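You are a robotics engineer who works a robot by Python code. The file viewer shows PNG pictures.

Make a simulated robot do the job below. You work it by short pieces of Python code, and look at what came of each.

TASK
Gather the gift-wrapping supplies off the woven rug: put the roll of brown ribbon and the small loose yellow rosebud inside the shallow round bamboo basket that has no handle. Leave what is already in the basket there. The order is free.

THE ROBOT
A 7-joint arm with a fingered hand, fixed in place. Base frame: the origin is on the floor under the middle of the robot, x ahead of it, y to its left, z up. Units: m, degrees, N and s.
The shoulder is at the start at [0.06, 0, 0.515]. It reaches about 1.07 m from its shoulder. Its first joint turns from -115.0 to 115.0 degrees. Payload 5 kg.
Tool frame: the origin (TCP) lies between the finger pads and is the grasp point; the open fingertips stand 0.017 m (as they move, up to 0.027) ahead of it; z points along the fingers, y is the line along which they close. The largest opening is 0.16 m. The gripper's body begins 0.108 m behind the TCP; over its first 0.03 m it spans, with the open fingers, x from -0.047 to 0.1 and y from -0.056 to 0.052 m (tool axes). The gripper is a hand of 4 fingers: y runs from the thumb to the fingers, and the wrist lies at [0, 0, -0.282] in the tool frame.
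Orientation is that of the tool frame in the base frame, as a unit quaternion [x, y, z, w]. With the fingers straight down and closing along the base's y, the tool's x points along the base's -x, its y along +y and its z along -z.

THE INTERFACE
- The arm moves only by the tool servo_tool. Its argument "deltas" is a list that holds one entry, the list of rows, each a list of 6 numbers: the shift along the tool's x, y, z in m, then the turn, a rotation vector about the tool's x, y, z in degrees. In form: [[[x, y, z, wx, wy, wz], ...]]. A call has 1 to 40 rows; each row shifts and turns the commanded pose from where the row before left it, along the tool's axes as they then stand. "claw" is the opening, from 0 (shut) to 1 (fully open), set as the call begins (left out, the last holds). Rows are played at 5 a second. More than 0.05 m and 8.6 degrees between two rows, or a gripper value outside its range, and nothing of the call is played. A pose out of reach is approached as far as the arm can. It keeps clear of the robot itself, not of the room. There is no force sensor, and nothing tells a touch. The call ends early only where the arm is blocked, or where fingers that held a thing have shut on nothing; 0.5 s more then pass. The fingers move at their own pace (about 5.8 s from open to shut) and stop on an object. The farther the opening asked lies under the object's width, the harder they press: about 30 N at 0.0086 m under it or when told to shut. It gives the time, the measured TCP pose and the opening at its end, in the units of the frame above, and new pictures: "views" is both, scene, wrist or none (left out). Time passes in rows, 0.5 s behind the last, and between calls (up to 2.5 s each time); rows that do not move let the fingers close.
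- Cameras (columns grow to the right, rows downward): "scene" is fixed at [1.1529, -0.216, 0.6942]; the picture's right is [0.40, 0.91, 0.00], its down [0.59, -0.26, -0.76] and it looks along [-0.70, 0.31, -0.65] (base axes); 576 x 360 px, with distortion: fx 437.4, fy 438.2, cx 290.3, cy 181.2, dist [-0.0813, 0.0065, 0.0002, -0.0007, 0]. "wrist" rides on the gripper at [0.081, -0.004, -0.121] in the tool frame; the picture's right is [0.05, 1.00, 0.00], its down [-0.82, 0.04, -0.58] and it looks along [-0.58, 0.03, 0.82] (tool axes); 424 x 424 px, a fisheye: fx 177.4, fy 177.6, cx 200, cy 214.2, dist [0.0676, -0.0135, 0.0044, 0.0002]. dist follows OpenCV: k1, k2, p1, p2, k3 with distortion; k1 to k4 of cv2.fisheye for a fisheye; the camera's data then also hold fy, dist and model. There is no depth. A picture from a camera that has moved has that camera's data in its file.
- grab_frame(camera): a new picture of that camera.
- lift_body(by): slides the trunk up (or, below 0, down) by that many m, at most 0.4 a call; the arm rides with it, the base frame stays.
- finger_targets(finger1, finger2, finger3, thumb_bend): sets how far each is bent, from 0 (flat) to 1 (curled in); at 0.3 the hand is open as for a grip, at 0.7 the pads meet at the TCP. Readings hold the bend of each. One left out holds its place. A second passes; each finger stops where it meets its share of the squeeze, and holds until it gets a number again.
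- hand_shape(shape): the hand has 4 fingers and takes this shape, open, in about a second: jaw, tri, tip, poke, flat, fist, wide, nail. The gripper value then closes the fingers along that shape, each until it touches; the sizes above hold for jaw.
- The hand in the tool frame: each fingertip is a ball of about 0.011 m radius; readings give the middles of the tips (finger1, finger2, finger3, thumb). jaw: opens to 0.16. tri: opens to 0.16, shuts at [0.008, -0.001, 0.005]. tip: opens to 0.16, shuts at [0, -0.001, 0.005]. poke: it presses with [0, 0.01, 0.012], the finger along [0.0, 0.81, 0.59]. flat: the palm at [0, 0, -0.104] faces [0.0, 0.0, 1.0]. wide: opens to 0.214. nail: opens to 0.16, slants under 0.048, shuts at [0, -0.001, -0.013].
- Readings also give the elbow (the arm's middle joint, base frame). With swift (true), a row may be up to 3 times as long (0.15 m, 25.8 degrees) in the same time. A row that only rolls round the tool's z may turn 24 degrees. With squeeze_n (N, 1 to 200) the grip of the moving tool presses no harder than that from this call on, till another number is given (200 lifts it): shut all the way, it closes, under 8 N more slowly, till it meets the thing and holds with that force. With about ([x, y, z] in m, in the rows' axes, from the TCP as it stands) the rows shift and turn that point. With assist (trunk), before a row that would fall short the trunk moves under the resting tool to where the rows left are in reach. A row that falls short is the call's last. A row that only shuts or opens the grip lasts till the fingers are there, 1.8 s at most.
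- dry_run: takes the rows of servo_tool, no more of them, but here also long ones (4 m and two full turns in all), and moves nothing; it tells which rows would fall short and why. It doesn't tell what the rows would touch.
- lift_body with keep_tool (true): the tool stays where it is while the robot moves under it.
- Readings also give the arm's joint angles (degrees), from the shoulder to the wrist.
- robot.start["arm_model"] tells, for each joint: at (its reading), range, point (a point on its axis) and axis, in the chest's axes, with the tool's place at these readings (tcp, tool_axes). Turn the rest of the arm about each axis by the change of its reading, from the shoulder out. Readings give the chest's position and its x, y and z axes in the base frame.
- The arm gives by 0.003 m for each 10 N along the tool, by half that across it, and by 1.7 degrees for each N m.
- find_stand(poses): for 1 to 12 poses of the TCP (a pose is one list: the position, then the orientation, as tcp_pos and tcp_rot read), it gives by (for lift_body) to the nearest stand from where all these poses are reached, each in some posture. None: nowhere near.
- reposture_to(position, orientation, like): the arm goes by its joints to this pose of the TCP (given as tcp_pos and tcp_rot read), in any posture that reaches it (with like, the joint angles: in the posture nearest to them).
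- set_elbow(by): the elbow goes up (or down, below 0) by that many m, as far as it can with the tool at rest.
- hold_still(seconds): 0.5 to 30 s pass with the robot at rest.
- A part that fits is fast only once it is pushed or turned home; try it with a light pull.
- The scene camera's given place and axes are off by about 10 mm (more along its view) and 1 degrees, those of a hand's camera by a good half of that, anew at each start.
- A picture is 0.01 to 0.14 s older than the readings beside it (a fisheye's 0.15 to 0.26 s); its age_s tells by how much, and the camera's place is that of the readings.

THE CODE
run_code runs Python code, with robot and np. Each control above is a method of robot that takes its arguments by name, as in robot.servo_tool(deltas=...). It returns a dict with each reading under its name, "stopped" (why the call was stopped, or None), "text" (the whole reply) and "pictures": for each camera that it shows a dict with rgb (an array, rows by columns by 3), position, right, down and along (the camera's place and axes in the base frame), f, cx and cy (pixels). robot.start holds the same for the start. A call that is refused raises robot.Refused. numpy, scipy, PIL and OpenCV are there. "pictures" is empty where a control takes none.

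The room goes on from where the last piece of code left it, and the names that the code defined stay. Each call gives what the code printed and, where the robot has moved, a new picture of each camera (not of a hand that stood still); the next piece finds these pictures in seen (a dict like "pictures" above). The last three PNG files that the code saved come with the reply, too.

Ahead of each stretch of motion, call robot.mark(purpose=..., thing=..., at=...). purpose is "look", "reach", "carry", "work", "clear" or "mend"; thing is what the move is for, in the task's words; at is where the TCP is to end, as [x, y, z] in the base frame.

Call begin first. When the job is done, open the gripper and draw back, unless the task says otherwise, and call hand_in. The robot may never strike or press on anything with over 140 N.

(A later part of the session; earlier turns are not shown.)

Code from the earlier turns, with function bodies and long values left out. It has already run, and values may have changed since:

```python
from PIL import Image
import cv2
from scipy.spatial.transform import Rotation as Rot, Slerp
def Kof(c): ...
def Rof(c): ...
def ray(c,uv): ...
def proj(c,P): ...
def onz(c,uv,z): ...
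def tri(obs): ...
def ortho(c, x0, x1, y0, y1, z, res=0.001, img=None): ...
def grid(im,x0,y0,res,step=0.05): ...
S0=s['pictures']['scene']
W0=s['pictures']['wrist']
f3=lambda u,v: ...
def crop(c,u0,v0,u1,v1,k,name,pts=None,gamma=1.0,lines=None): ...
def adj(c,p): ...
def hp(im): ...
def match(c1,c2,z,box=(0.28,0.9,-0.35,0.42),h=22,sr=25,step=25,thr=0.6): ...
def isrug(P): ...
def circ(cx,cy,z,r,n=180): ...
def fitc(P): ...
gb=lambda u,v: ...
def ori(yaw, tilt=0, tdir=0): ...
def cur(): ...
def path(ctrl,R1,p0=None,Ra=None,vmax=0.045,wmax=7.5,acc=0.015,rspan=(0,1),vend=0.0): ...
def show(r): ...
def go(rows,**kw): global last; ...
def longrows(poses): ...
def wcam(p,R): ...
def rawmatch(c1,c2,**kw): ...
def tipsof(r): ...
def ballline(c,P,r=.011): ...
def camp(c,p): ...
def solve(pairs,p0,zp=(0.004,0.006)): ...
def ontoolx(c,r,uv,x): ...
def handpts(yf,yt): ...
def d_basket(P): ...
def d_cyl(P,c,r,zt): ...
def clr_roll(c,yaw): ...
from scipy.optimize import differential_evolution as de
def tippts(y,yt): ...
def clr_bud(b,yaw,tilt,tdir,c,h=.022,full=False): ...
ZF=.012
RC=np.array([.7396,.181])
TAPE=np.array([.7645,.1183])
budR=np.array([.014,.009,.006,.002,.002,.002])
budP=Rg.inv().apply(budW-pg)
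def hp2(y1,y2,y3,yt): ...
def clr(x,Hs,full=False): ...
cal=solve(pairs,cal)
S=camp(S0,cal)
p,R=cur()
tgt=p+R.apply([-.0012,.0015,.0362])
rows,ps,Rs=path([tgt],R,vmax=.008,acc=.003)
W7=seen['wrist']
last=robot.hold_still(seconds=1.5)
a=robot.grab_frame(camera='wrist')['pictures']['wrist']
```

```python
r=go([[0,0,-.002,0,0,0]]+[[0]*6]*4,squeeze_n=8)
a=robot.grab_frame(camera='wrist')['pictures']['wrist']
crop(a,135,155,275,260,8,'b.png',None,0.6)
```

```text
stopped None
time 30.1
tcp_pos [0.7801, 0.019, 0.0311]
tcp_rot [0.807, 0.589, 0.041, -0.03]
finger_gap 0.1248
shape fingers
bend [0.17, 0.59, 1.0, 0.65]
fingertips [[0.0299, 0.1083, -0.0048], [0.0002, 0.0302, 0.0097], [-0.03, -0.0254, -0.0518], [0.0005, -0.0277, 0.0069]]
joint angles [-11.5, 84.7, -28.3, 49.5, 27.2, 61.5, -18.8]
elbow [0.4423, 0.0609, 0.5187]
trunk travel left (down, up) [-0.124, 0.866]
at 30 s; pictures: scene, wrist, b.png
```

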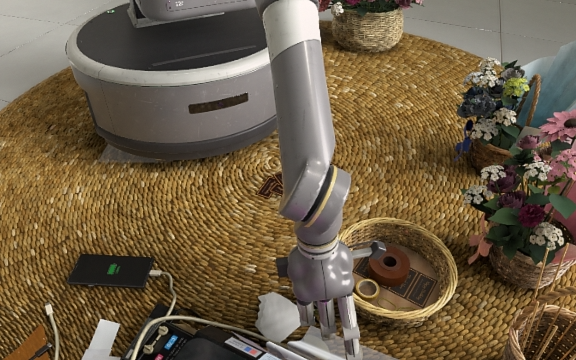

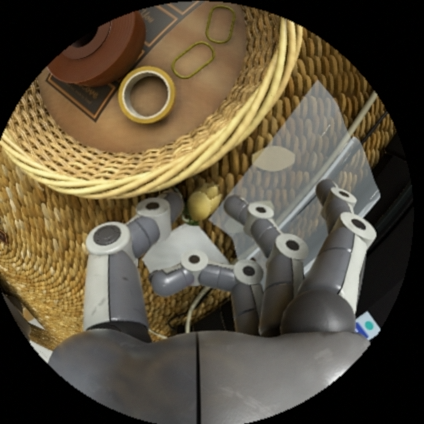

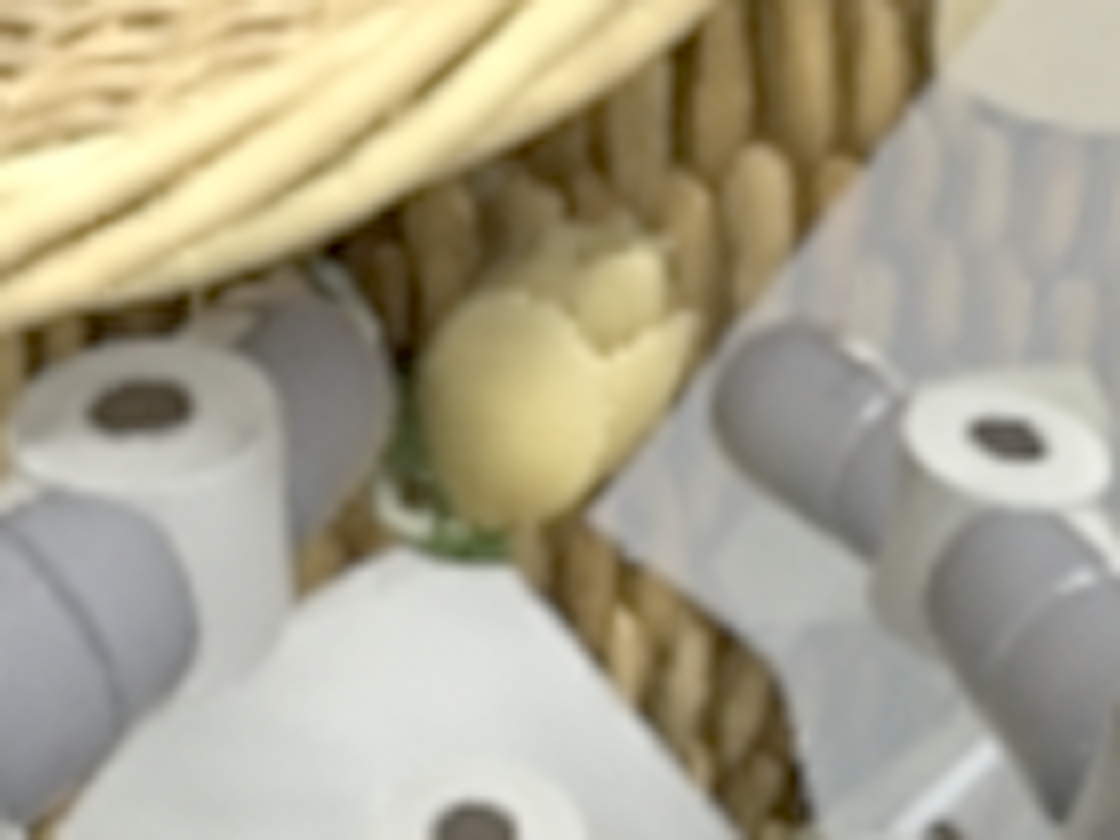

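```python
last=robot.finger_targets(finger2=0.7,thumb_bend=0.7);show(last)
a=robot.grab_frame(camera='wrist')['pictures']['wrist']
crop(a,135,155,275,260,8,'b.png',None,0.6)
```

```text
stopped None
time 31.2
tcp_pos [0.7801, 0.019, 0.0311]
tcp_rot [0.807, 0.589, 0.041, -0.03]
finger_gap 0.119
shape fingers
bend [0.12, 0.6, 1.0, 0.69]
fingertips [[0.0305, 0.1146, -0.0079], [0.0001, 0.0289, 0.0097], [-0.0303, -0.0257, -0.053], [0.0005, -0.0162, 0.0048]]
joint angles [-11.5, 84.7, -28.4, 49.5, 27.2, 61.5, -18.8]
elbow [0.4423, 0.0609, 0.5187]
trunk travel left (down, up) [-0.124, 0.866]
at 31 s; pictures: scene, wrist, b.png
```

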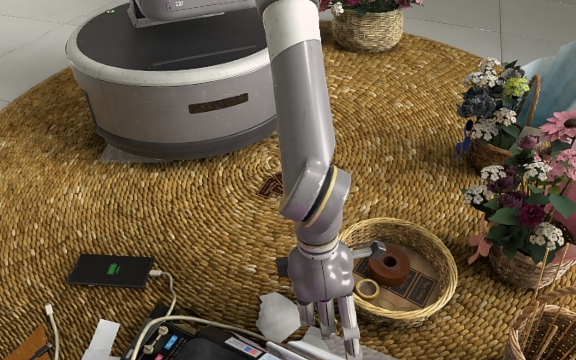

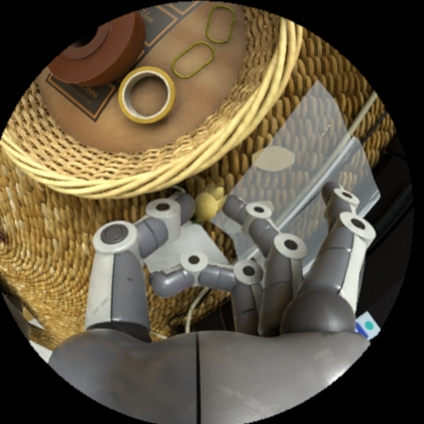

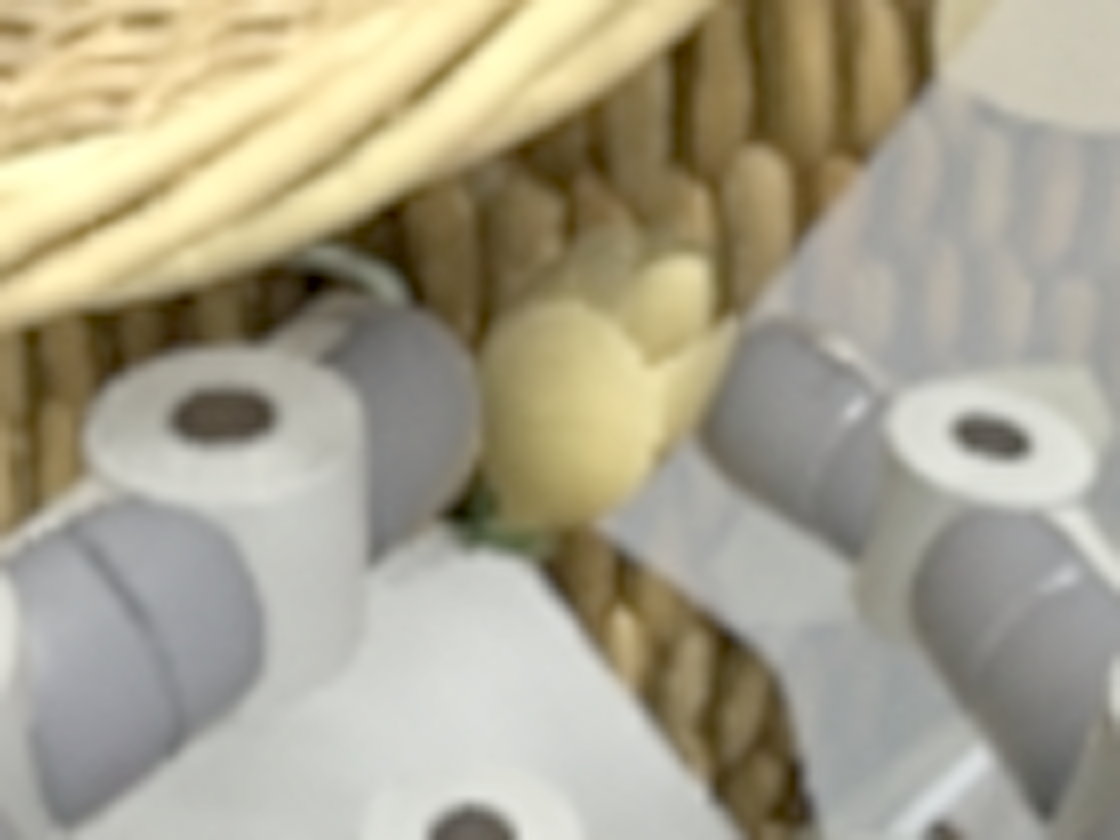

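```python
p,R=cur();tgt=p+R.apply([0,0,-.075])
robot.mark(purpose='carry',thing='small loose yellow rosebud',at=[0.812,0.18,0.038])
rows,ps,Rs=path([tgt],R,vmax=.012,acc=.002)
print(np.round(rows,4)[:,2]);r=go(rows)
a=robot.grab_frame(camera='wrist')['pictures']['wrist']
g18=crop(a,135,155,275,260,8,'b.png',None,0.6)
b=robot.grab_frame(camera='scene')['pictures']['scene']
g19=crop(b,250,250,410,360,8,'a.png',None,0.7)
```

```text
[-0.0018 -0.0036 -0.0054 -0.0071 -0.0089 -0.0107 -0.0107 -0.0089 -0.0071
 -0.0054 -0.0036 -0.0018]
stopped None
time 34.1
tcp_pos [0.7777, 0.0115, 0.1057]
tcp_rot [0.807, 0.589, 0.041, -0.03]
finger_gap 0.1181
shape fingers
bend [0.11, 0.6, 1.0, 0.69]
fingertips [[0.03, 0.1152, -0.0087], [0.0001, 0.0289, 0.0097], [-0.0303, -0.0257, -0.053], [-0.0004, -0.0149, 0.0036]]
joint angles [-13.2, 75.5, -30.3, 57.7, 26.1, 64.7, -21.9]
elbow [0.4389, 0.0699, 0.5779]
trunk travel left (down, up) [-0.124, 0.866]
at 34 s; pictures: scene, wrist, b.png, a.png
```

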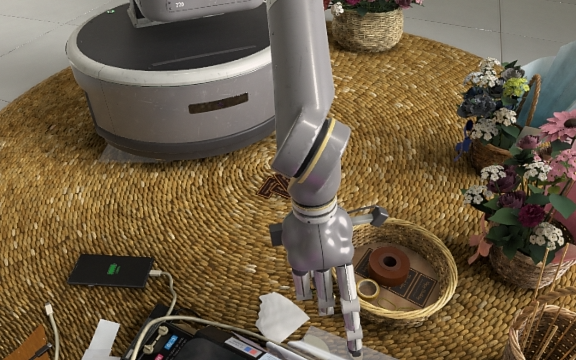

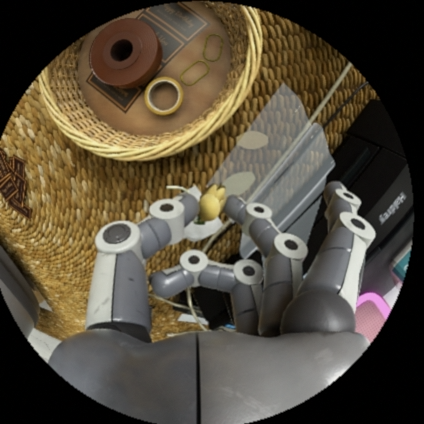

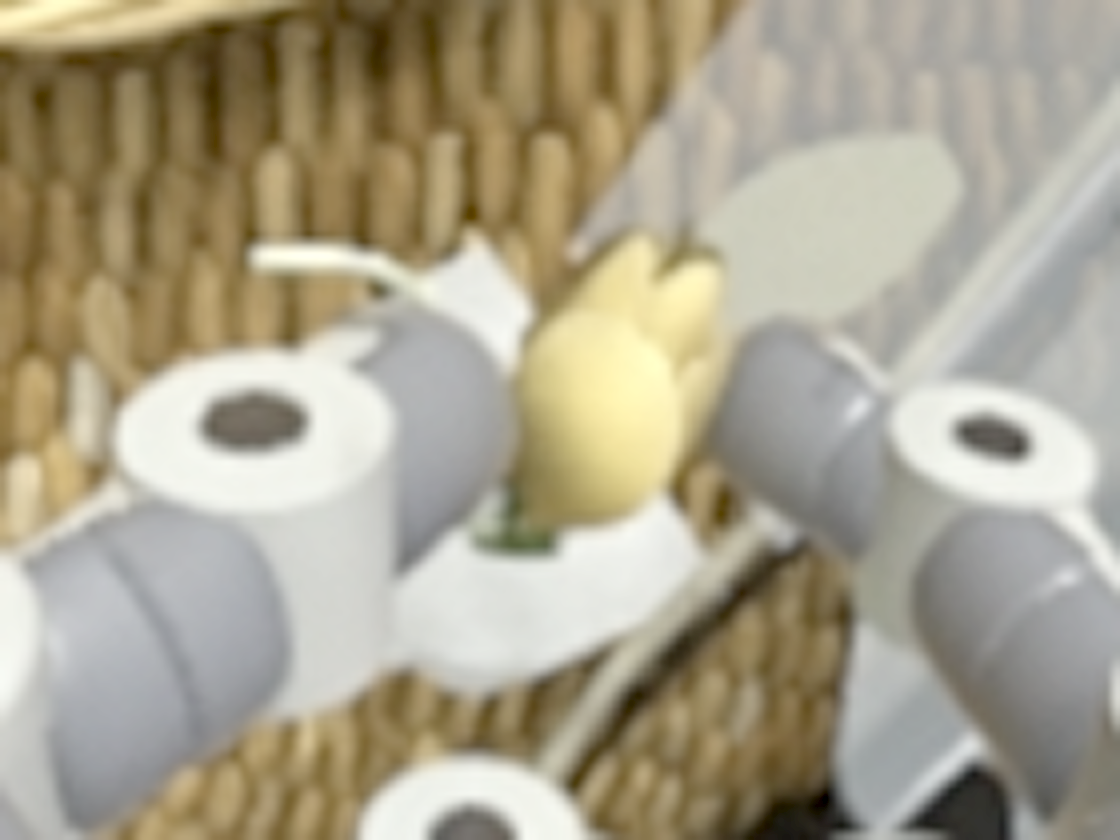

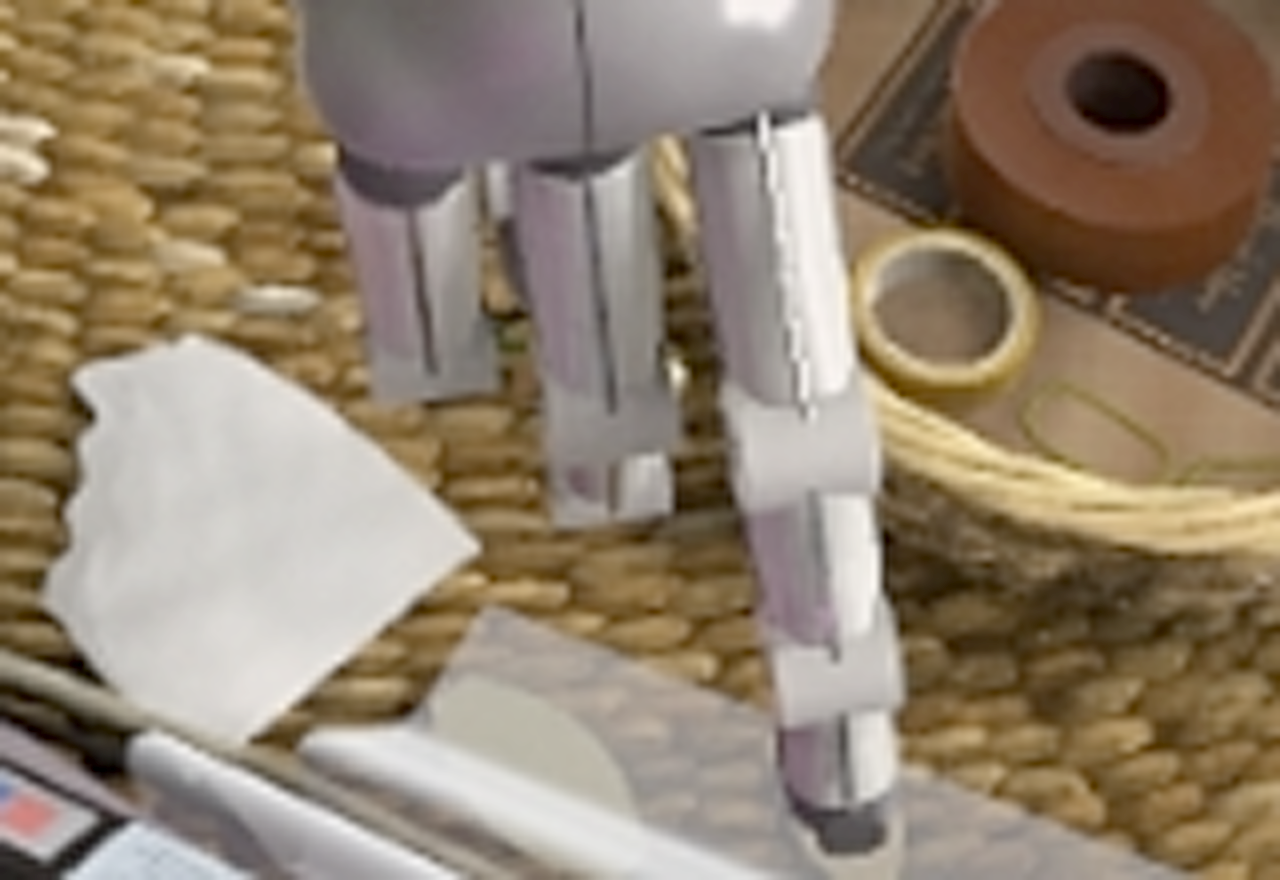

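```python
S8=seen['scene'];W8=seen['wrist'];r8=last;Wg=camp(W8,cal)
print('f1',ontoolx(Wg,r8,(356,222),.042),ontoolx(Wg,r8,(347,195),.041),'f2',ontoolx(Wg,r8,(291,244),.012),ontoolx(Wg,r8,g18(990,437),.011),'f3',ontoolx(Wg,r8,(249,271),-.018),ontoolx(Wg,r8,(194,260),-.019),'th',ontoolx(Wg,r8,(117,233),.017),ontoolx(Wg,r8,g18(254,422),.014))
def ontoolz(c,r,uv,z):
    R=Rot.from_quat(r['tcp_rot']);o=R.inv().apply(c['position']-r['tcp_pos']);d=R.inv().apply(ray(c,uv));return np.round(o+d*(z-o[2])/d[2],4)
print(budP.round(4))
budP=np.array([ontoolz(Wg,r8,g18(*u),z) for u,z in [((620,385),.009),((680,280),.010),((515,545),.014),((490,520),.017),((252,258),.024),((400,275),.022)]]);print(budP)
def chain(J,rr):
    J=np.array(J,float);P=[];Q=[]
    for i in range(len(J)-1):
        for t in (0,.25,.5,.75): P.append(J[i]*(1-t)+J[i+1]*t);Q.append(rr[i]*(1-t)+rr[i+1]*t)
    return np.array(P),np.array(Q)
def hp3(y2,yt):
    P,Rr=handpts(y2,yt);fr=[.011,.012,.013,.014]
    P[:12],Rr[:12]=chain([[.03,.116,-.009],[.03,.101,-.029],[.03,.078,-.063],[.03,.03,-.105]],fr)
    P[24:36],Rr[24:36]=chain([[-.03,-.026,-.053],[-.03,-.005,-.038],[-.03,.036,-.042],[-.03,.03,-.105]],fr)
    P[12:16,2]+=[.003,.003,.002,.001]
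    return P,Rr
Hs=[hp3(.036,.028),hp3(.029,.015)]
def clr(x,Hs,full=False,h=.018):
    R=ori(x[2],np.hypot(x[3],x[4]),np.degrees(np.arctan2(x[4],x[3])));p=np.r_[x[:2],ZF+h]-R.apply(budP[0])
    P=R.apply(np.r_[Hs[0][0],Hs[1][0],budP])+p;rr=np.r_[Hs[0][1],Hs[1][1],budR]
    v=[(d_basket(P)-rr).min(),(d_cyl(P,TAPE,.023,.023)-rr).min(),(d_cyl(P,RC,.039,.04)-rr).min(),(P[:-6,2]-rr[:-6]-ZF).min()+.008,(P[-6:,2]-rr[-6:]-ZF).min()+.016]
    return np.round(v,4) if full else min(v)
for rng in [(-260,-190),(-190,-140),(-140,-80),(-80,-20),(-20,50)]:
    o=de(lambda x:-clr(x,Hs),[(.68,.84),(.10,.26),rng,(-25,25),(-25,25)],seed=1,maxiter=100,popsize=15,tol=1e-3,polish=False)
    print(np.round(o.x,3),clr(o.x,Hs,True))
```

```text
f1 [ 0.042   0.0777 -0.0678] [ 0.041   0.0998 -0.0348] f2 [ 0.012   0.0545 -0.0522] [ 0.011   0.0432 -0.0129] f3 [-0.018   0.0342 -0.0495] [-0.019  -0.0053 -0.039 ] th [ 0.017  -0.0504 -0.0526] [ 0.014  -0.0264 -0.0198]
[[-0.     -0.      0.007 ]
 [ 0.0145  0.0064  0.005 ]
 [-0.0278 -0.0075  0.0116]
 [-0.0252 -0.0183  0.0141]
 [ 0.0087 -0.048   0.0215]
 [ 0.0015 -0.0256  0.0187]]
[[ 0.0015  0.0089  0.009 ]
 [ 0.0143  0.0143  0.01  ]
 [-0.0254 -0.0017  0.014 ]
 [-0.0239 -0.0049  0.017 ]
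 [ 0.0079 -0.034   0.024 ]
 [ 0.0073 -0.0164  0.022 ]]
[ 8.14000e-01  1.44000e-01 -1.90417e+02  1.43860e+01 -1.24930e+01] [0.0112 0.0112 0.0113 0.0112 0.0125]
[ 8.18000e-01  1.57000e-01 -1.76456e+02  1.68740e+01 -8.64200e+00] [0.0112 0.0227 0.0113 0.0112 0.0125]
[   0.817    0.202 -139.996   19.258    6.289] [0.0102 0.0414 0.0102 0.0124 0.0133]
[  0.804   0.191 -20.002   1.683  15.505] [0.0068 0.0068 0.0068 0.0081 0.0068]
[  0.803   0.191 -16.61   -4.152  17.304] [0.0074 0.0074 0.0074 0.0078 0.0074]
at 34 s; pictures: none, as the robot has not moved
```

```python
Wa=camp(W0,cal)
for n,a,b in [('white1',(1437,582),(662,795)),('white2',(1640,708),(686,862)),('red',(1597,648),(617,958)),('darkgreen',(1515,712),(603,876)),('bow',(1410,790),(622,718))]: print(n,*tri([(S,f3(*a)),(Wa,f3(*b))]))
Rp=ori(-142,20,16);pp=np.array([.816,.199,ZF+.017])-Rp.apply(budP[0]);print(pp)
print(clr([.816,.199,-142,20*np.cos(np.radians(16)),20*np.sin(np.radians(16))],Hs,True,.017))
p,R=cur()
rows,ps,Rs=path([p+[0,.01,.03],[pp[0],pp[1]-.01,.15],pp+[0,0,.06],pp+[0,0,.03]],Rp,vmax=.022,acc=.004,rspan=(.05,.72),wmax=5)
for i in range(len(ps)):
    P=Rs[i].apply(np.r_[Hs[1][0],budP])+ps[i];rr=np.r_[Hs[1][1],budR]
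    print(ps[i].round(3),(d_basket(P)-rr).min().round(3),(d_cyl(P,RC,.039,.04)-rr).min().round(3),(Rs[i].apply([.1,0,-.13])+ps[i]).round(3))
print(robot.dry_run(deltas=[rows])['text'])
```

```text
white1 [0.74706252 0.35348405 0.15493866] [array([-0.8,  0.4]), array([0.6, 0.5])]
white2 [0.87099977 0.39652938 0.13740982] [array([-4.4,  2.5]), array([2.3, 2.2])]
red [0.86973383 0.32940555 0.2190272 ] [array([-0.2,  0.2]), array([0.1, 0.1])]
darkgreen [0.85056354 0.31773861 0.15650476] [array([0., 0.]), array([-0., -0.])]
bow [0.80008882 0.33330344 0.02381772] [array([-0.1,  0.1]), array([0.1, 0. ])]
[0.80665356 0.20431988 0.03584127]
[0.008  0.0393 0.0081 0.0115 0.0124]
[0.778 0.012 0.106] 0.027 0.117 [0.804 0.094 0.245]
[0.778 0.013 0.108] 0.028 0.117 [0.804 0.095 0.248]
[0.778 0.016 0.114] 0.029 0.116 [0.804 0.098 0.253]
[0.779 0.024 0.121] 0.03 0.112 [0.806 0.105 0.261]
[0.781 0.036 0.128] 0.033 0.105 [0.808 0.116 0.269]
[0.783 0.053 0.134] 0.04 0.095 [0.812 0.13  0.276]
[0.786 0.073 0.138] 0.046 0.086 [0.817 0.145 0.282]
[0.789 0.092 0.141] 0.047 0.08 [0.821 0.16  0.287]
[0.792 0.11  0.143] 0.054 0.078 [0.824 0.173 0.291]
[0.796 0.129 0.144] 0.061 0.078 [0.828 0.187 0.294]
[0.799 0.149 0.144] 0.065 0.078 [0.831 0.203 0.296]
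[0.802 0.17  0.142] 0.066 0.076 [0.834 0.22  0.295]
[0.806 0.19  0.135] 0.056 0.069 [0.836 0.238 0.289]
[0.807 0.2   0.118] 0.037 0.052 [0.837 0.248 0.272]
[0.807 0.203 0.1  ] 0.025 0.035 [0.837 0.25  0.254]
[0.807 0.204 0.086] 0.022 0.022 [0.837 0.252 0.24 ]
[0.807 0.204 0.075] 0.017 0.014 [0.837 0.252 0.229]
[0.807 0.204 0.069] 0.016 0.01 [0.837 0.252 0.223]
[0.807 0.204 0.066] 0.016 0.009 [0.837 0.252 0.22 ]
every row is in reach
fingertips at the last pose, as now bent (base frame): [[0.895, 0.13, 0.097], [0.828, 0.182, 0.06], [0.753, 0.202, 0.103], [0.801, 0.216, 0.06]]
at 34 s; pictures: scene, wrist
```

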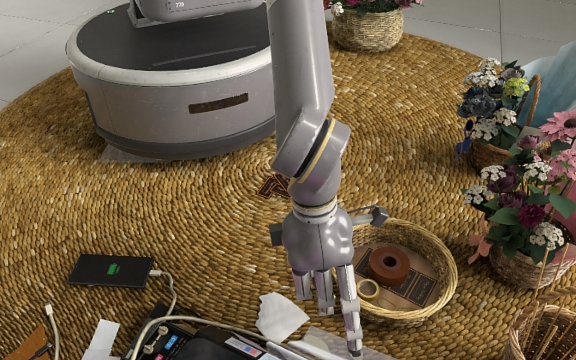

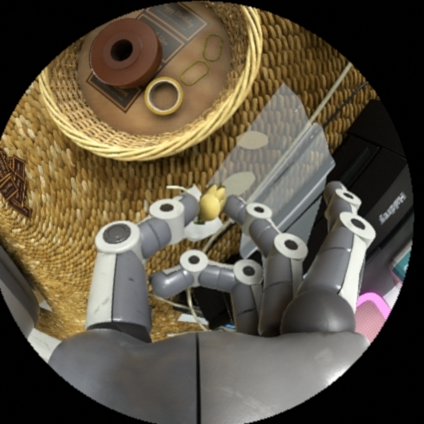

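```python
Rp=ori(-141,20,17);pp=np.array([.817,.201,ZF+.017])-Rp.apply(budP[0])
robot.mark(purpose='carry',thing='small loose yellow rosebud',at=np.round(pp,4).tolist())
rows,ps,Rs=path([p+[0,.012,.025],[pp[0],pp[1]-.015,.14],pp+[0,0,.07],pp+[0,0,.042]],Rp,vmax=.022,acc=.004,rspan=(.05,.78),wmax=5)
r=go(rows)
```

```text
stopped None
time 37.8
tcp_pos [0.8071, 0.2064, 0.0782]
tcp_rot [0.928, 0.329, 0.173, 0.007]
finger_gap 0.1176
shape fingers
bend [0.11, 0.6, 1.0, 0.69]
fingertips [[0.03, 0.1152, -0.0087], [0.0003, 0.0282, 0.0088], [-0.0303, -0.0257, -0.053], [-0.0004, -0.0149, 0.0036]]
joint angles [-33.0, 77.9, -33.8, 63.9, 50.0, 38.3, 22.4]
elbow [0.3928, 0.1947, 0.5649]
trunk travel left (down, up) [-0.124, 0.866]
at 38 s; pictures: scene, wrist
```

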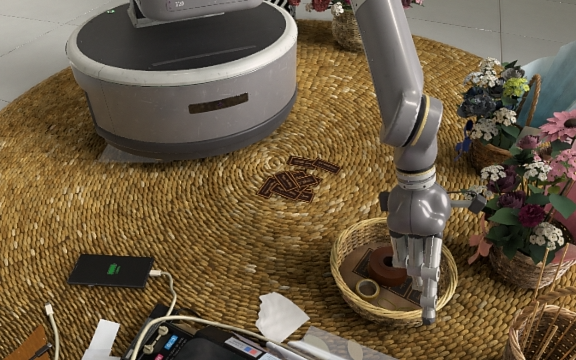

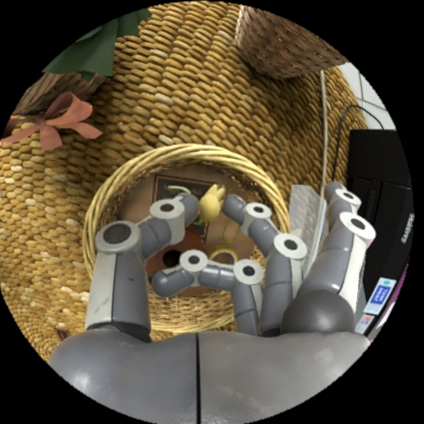

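```python
S9=seen['scene'];W9=seen['wrist'];r9=last
print(pp)
rows,ps,Rs=path([pp],Rp,vmax=.012,acc=.003)
r=go(rows)
a=robot.grab_frame(camera='wrist')['pictures']['wrist']
crop(a,90,120,370,330,4,'b.png',None,0.6)
b=robot.grab_frame(camera='scene')['pictures']['scene']
crop(b,320,208,468,336,8,'a.png',None,0.7,[proj(S,circ(.7585,.172,.063,.117))])
```

```text
[0.80756214 0.20615595 0.03584127]
stopped None
time 39.6
tcp_pos [0.8089, 0.2068, 0.0353]
tcp_rot [0.93, 0.325, 0.172, 0.008]
finger_gap 0.1171
shape fingers
bend [0.11, 0.6, 1.0, 0.69]
fingertips [[0.03, 0.1152, -0.0087], [0.0003, 0.0282, 0.0088], [-0.0303, -0.0257, -0.053], [0.0002, -0.0129, 0.0039]]
joint angles [-31.9, 82.8, -32.7, 59.8, 51.0, 36.3, 24.1]
elbow [0.401, 0.1898, 0.5294]
trunk travel left (down, up) [-0.124, 0.866]
at 40 s; pictures: scene, wrist, b.png, a.png
```

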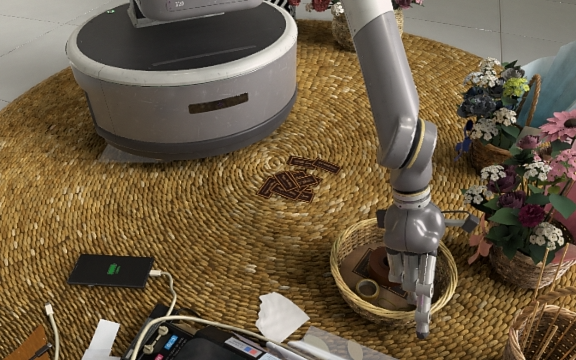

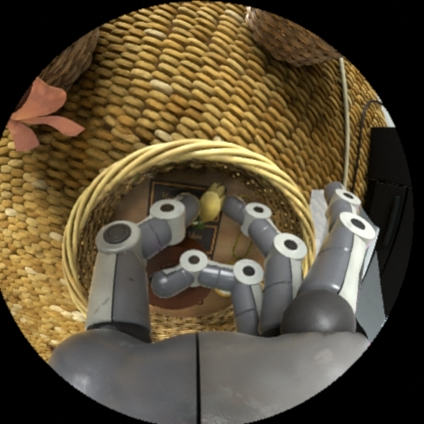

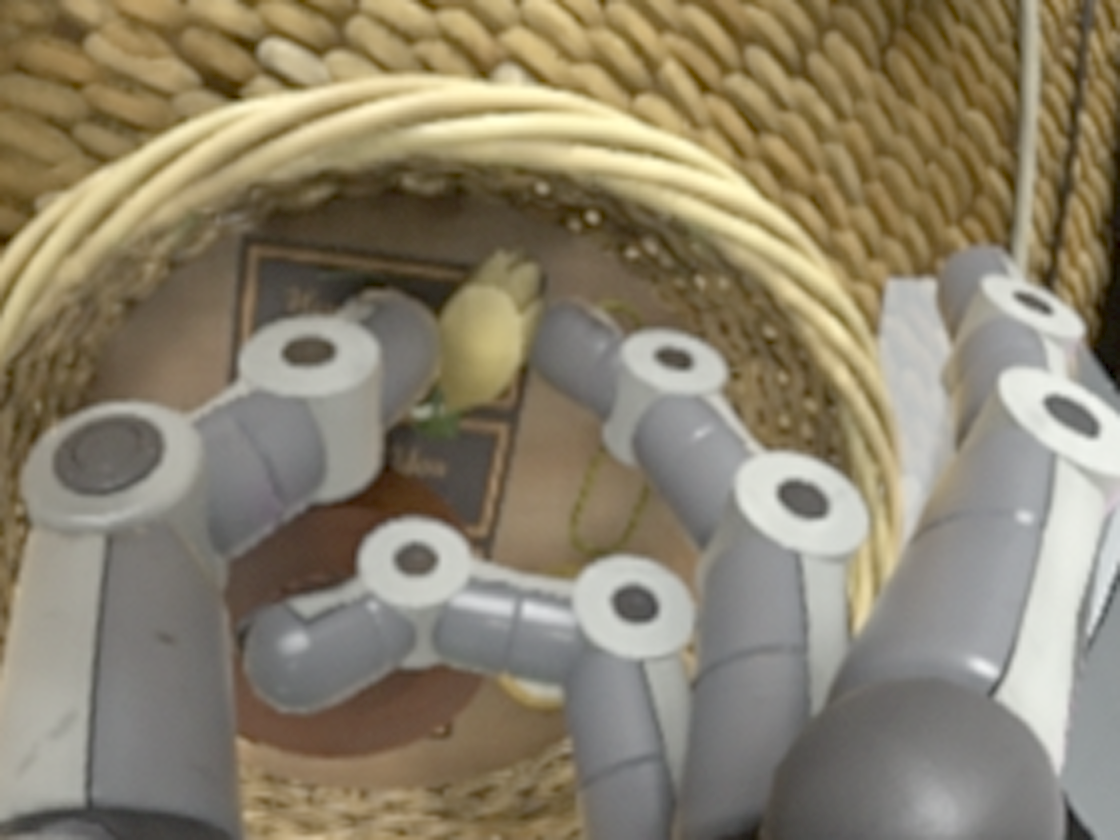

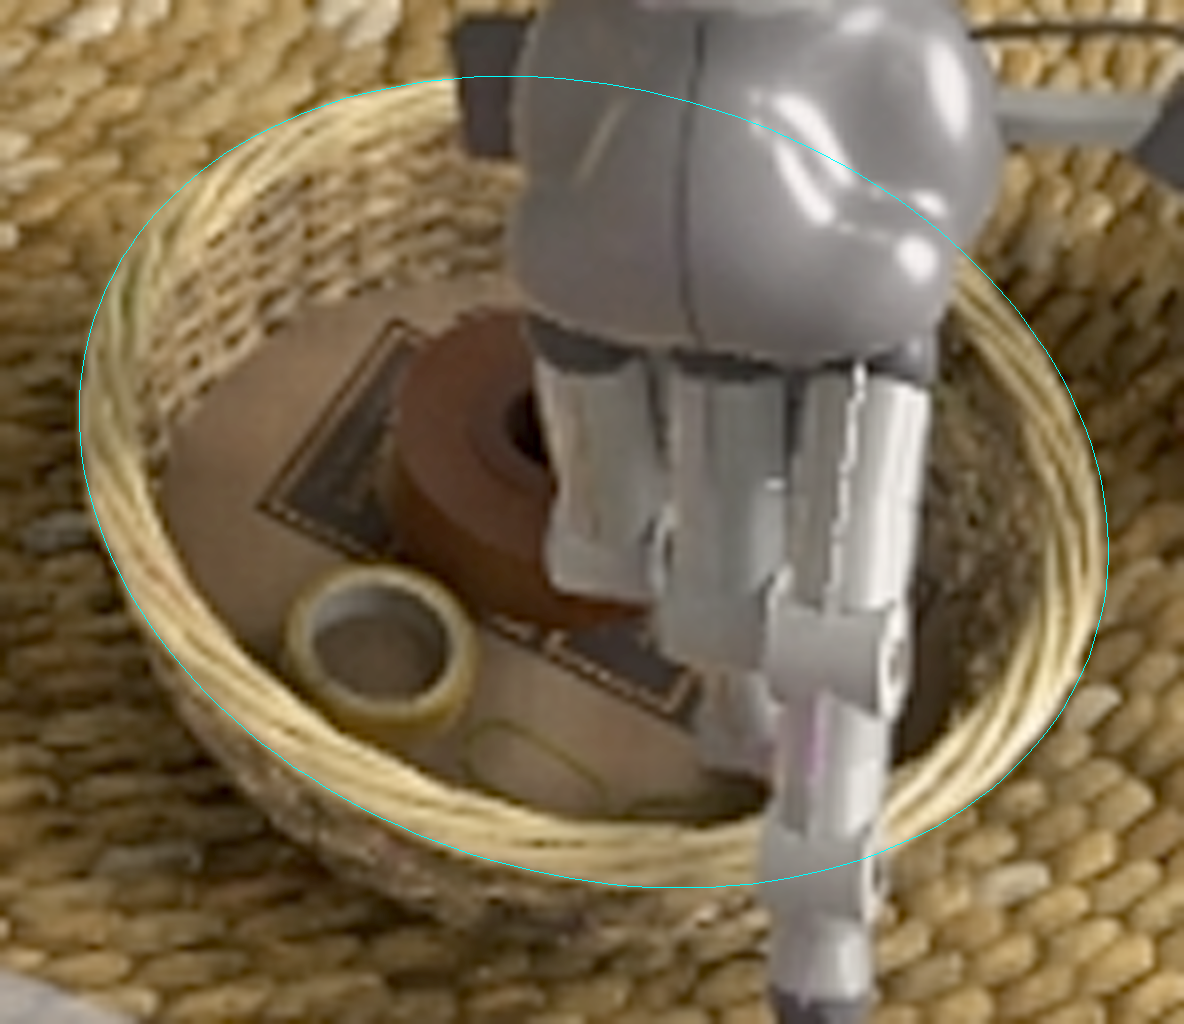

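```python
robot.mark(purpose='clear',thing='small loose yellow rosebud',at=[0.72,0.17,0.22])
last=robot.finger_targets(finger2=0.55,thumb_bend=0.60);show(last)
a=robot.grab_frame(camera='wrist')['pictures']['wrist']
crop(a,135,155,275,260,8,'b.png',None,0.6)
```

```text
stopped None
time 40.9
tcp_pos [0.8089, 0.2063, 0.0354]
tcp_rot [0.93, 0.325, 0.172, 0.008]
finger_gap 0.1358
shape fingers
bend [0.05, 0.57, 1.0, 0.63]
fingertips [[0.0295, 0.1212, -0.013], [0.0003, 0.0345, 0.0069], [-0.0303, -0.0257, -0.053], [-0.0004, -0.0254, 0.0033]]
joint angles [-31.8, 82.7, -32.7, 59.9, 51.0, 36.2, 24.0]
elbow [0.3973, 0.186, 0.5315]
trunk travel left (down, up) [-0.124, 0.866]
at 41 s; pictures: scene, wrist, b.png
```

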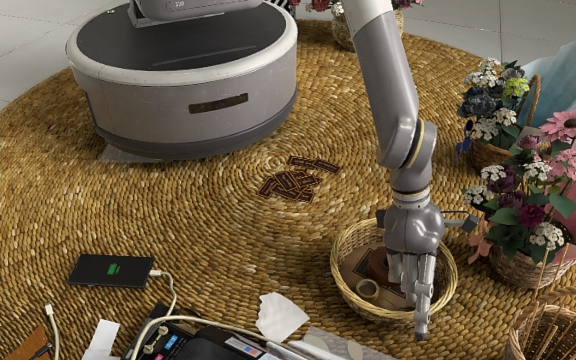

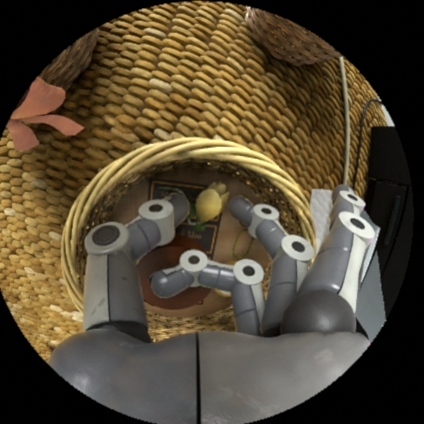

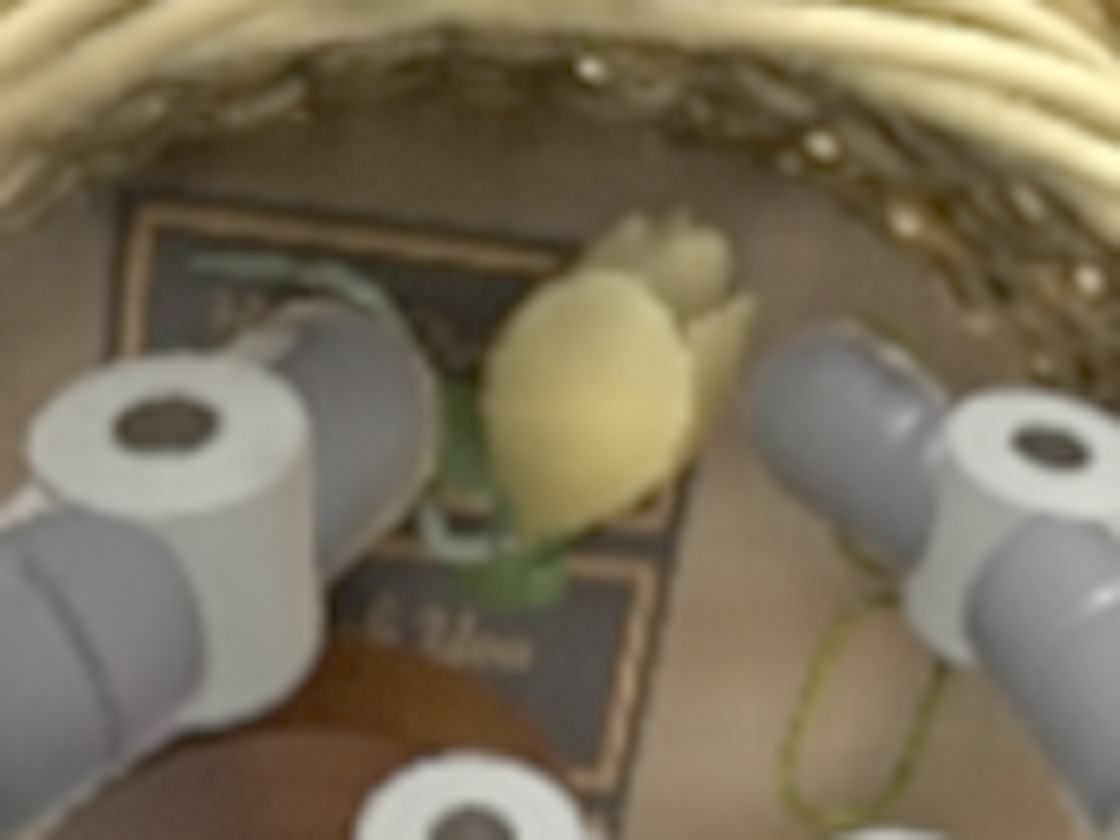

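```python
p,R=cur()
robot.mark(purpose='clear',thing='small loose yellow rosebud',at=[0.64,0.14,0.25])
rows,ps,Rs=path([p+[0,0,.05],p+[-.02,-.008,.10]],R,vmax=.025,acc=.005)
r=go(rows);print()
if not r['stopped']:
    p,R=cur()
    rows,ps,Rs=path([p+[-.04,-.03,.06],[.64,.14,.25]],R,vmax=.022,acc=.005)
    r=go(rows,claw=1,squeeze_n=200)
a=robot.grab_frame(camera='scene')['pictures']['scene']
crop(a,240,200,500,360,6,'a.png',None,0.8)
d=np.abs(cv2.GaussianBlur(a['rgb'],(0,0),1).astype(int)-cv2.GaussianBlur(S0['rgb'],(0,0),1).astype(int)).max(2)
Image.fromarray(np.clip(d*5,0,255).astype(np.uint8)).resize((1152,720)).save('d.png')
```

```text
stopped None
time 43.2
tcp_pos [0.7874, 0.1979, 0.1352]
tcp_rot [0.929, 0.326, 0.174, 0.008]
finger_gap 0.1333
shape fingers
bend [0.11, 0.55, 1.0, 0.6]
fingertips [[0.0303, 0.1106, -0.0042], [0.0007, 0.04, 0.0074], [-0.0303, -0.0257, -0.053], [-0.0006, -0.0327, 0.004]]
joint angles [-35.5, 68.7, -34.3, 74.6, 50.0, 38.0, 19.4]
elbow [0.3781, 0.1994, 0.6224]
trunk travel left (down, up) [-0.124, 0.866]

stopped None
time 46.3
tcp_pos [0.6402, 0.1408, 0.25]
tcp_rot [0.929, 0.326, 0.174, 0.008]
finger_gap 0.1594
shape jaw
bend [0.3, 0.3, 0.3, 0.28]
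fingertips [[0.03, 0.0904, 0.0062], [0.0002, 0.09, 0.0056], [-0.0306, 0.0893, 0.0051], [0.0, -0.0931, 0.0033]]
joint angles [-40.8, 39.5, -33.9, 112.2, 53.9, 27.4, 6.7]
elbow [0.2796, 0.1599, 0.7957]
trunk travel left (down, up) [-0.124, 0.866]
at 46 s; pictures: scene, wrist, a.png, d.png
```

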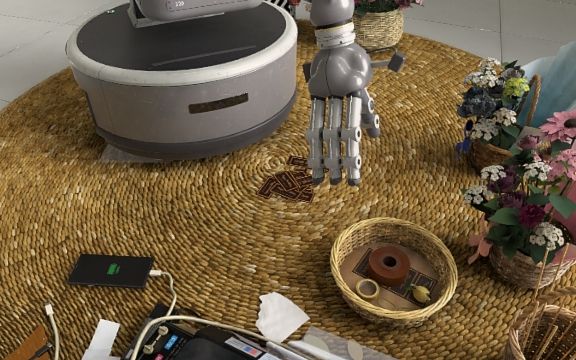

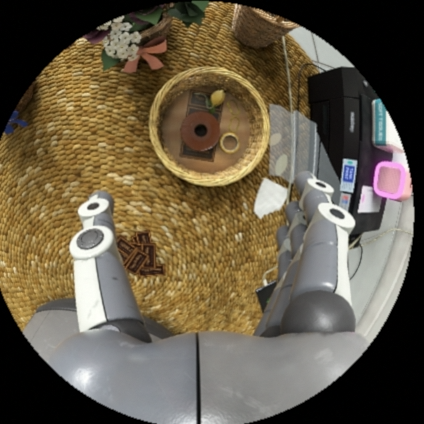

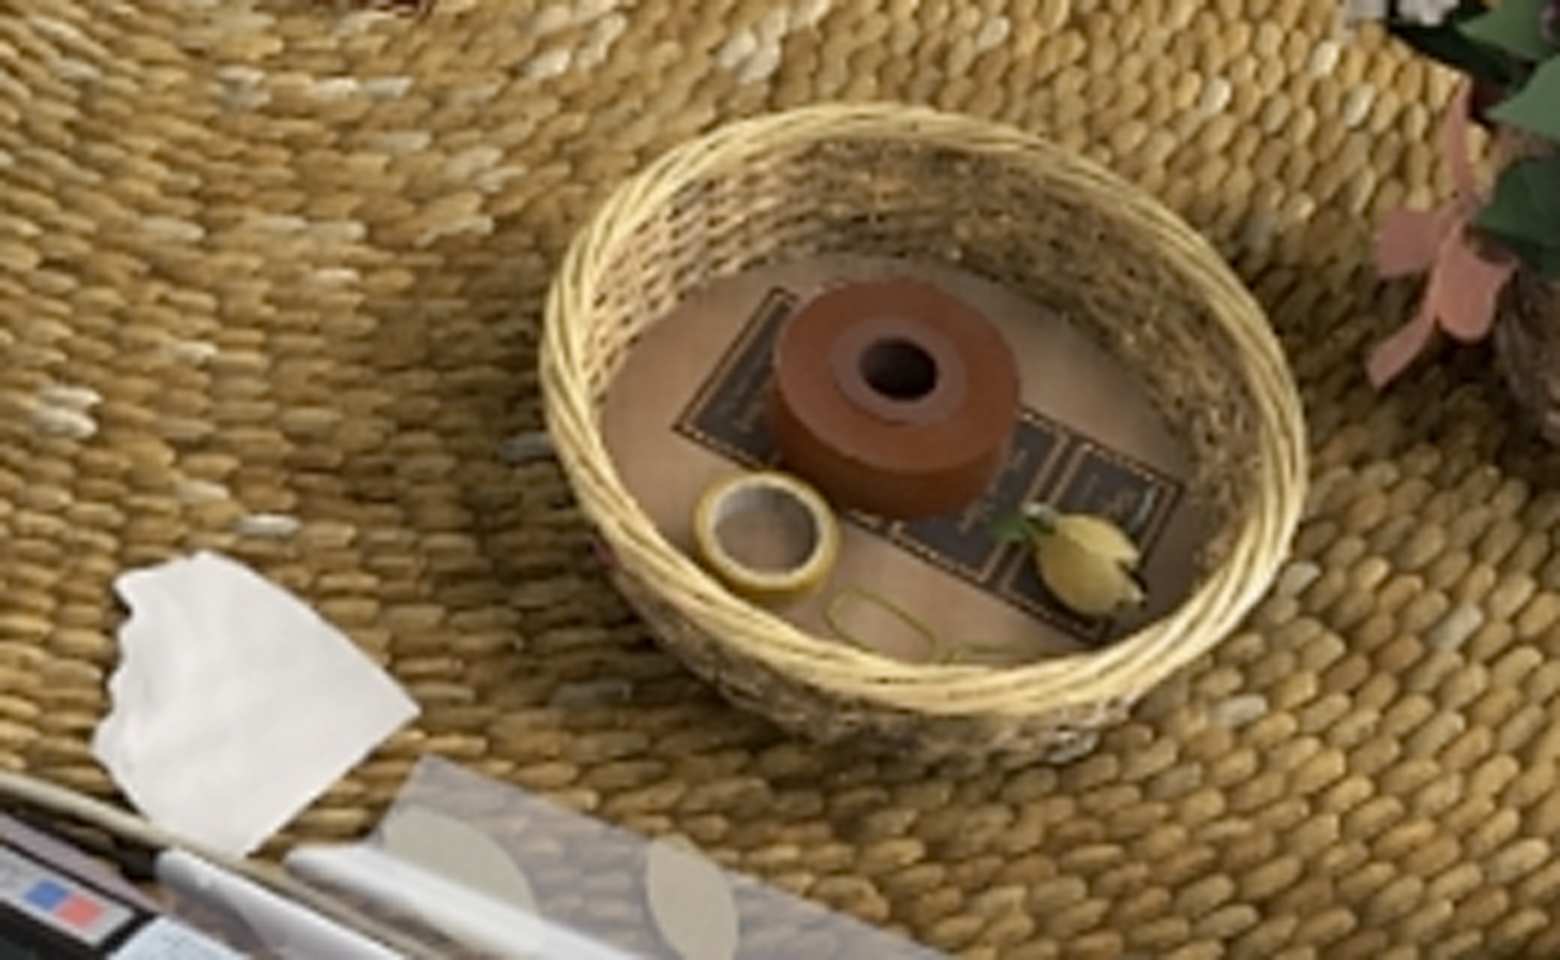

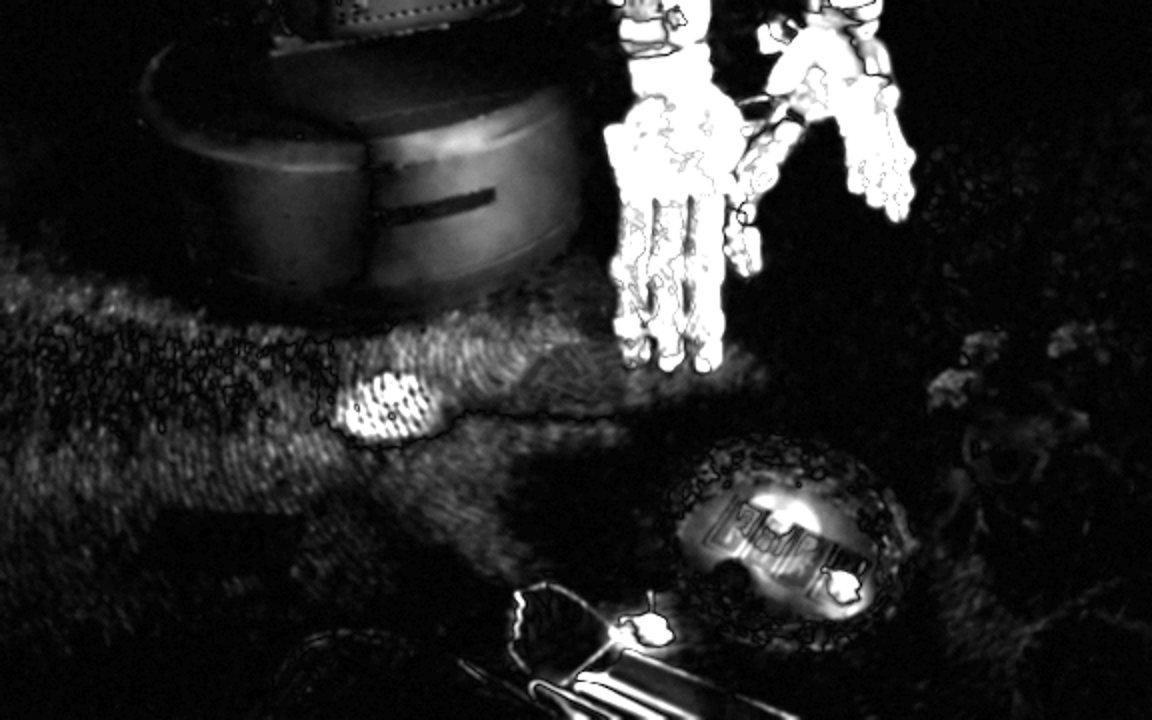

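Request:
hand_in()

```text
Handed in.
```

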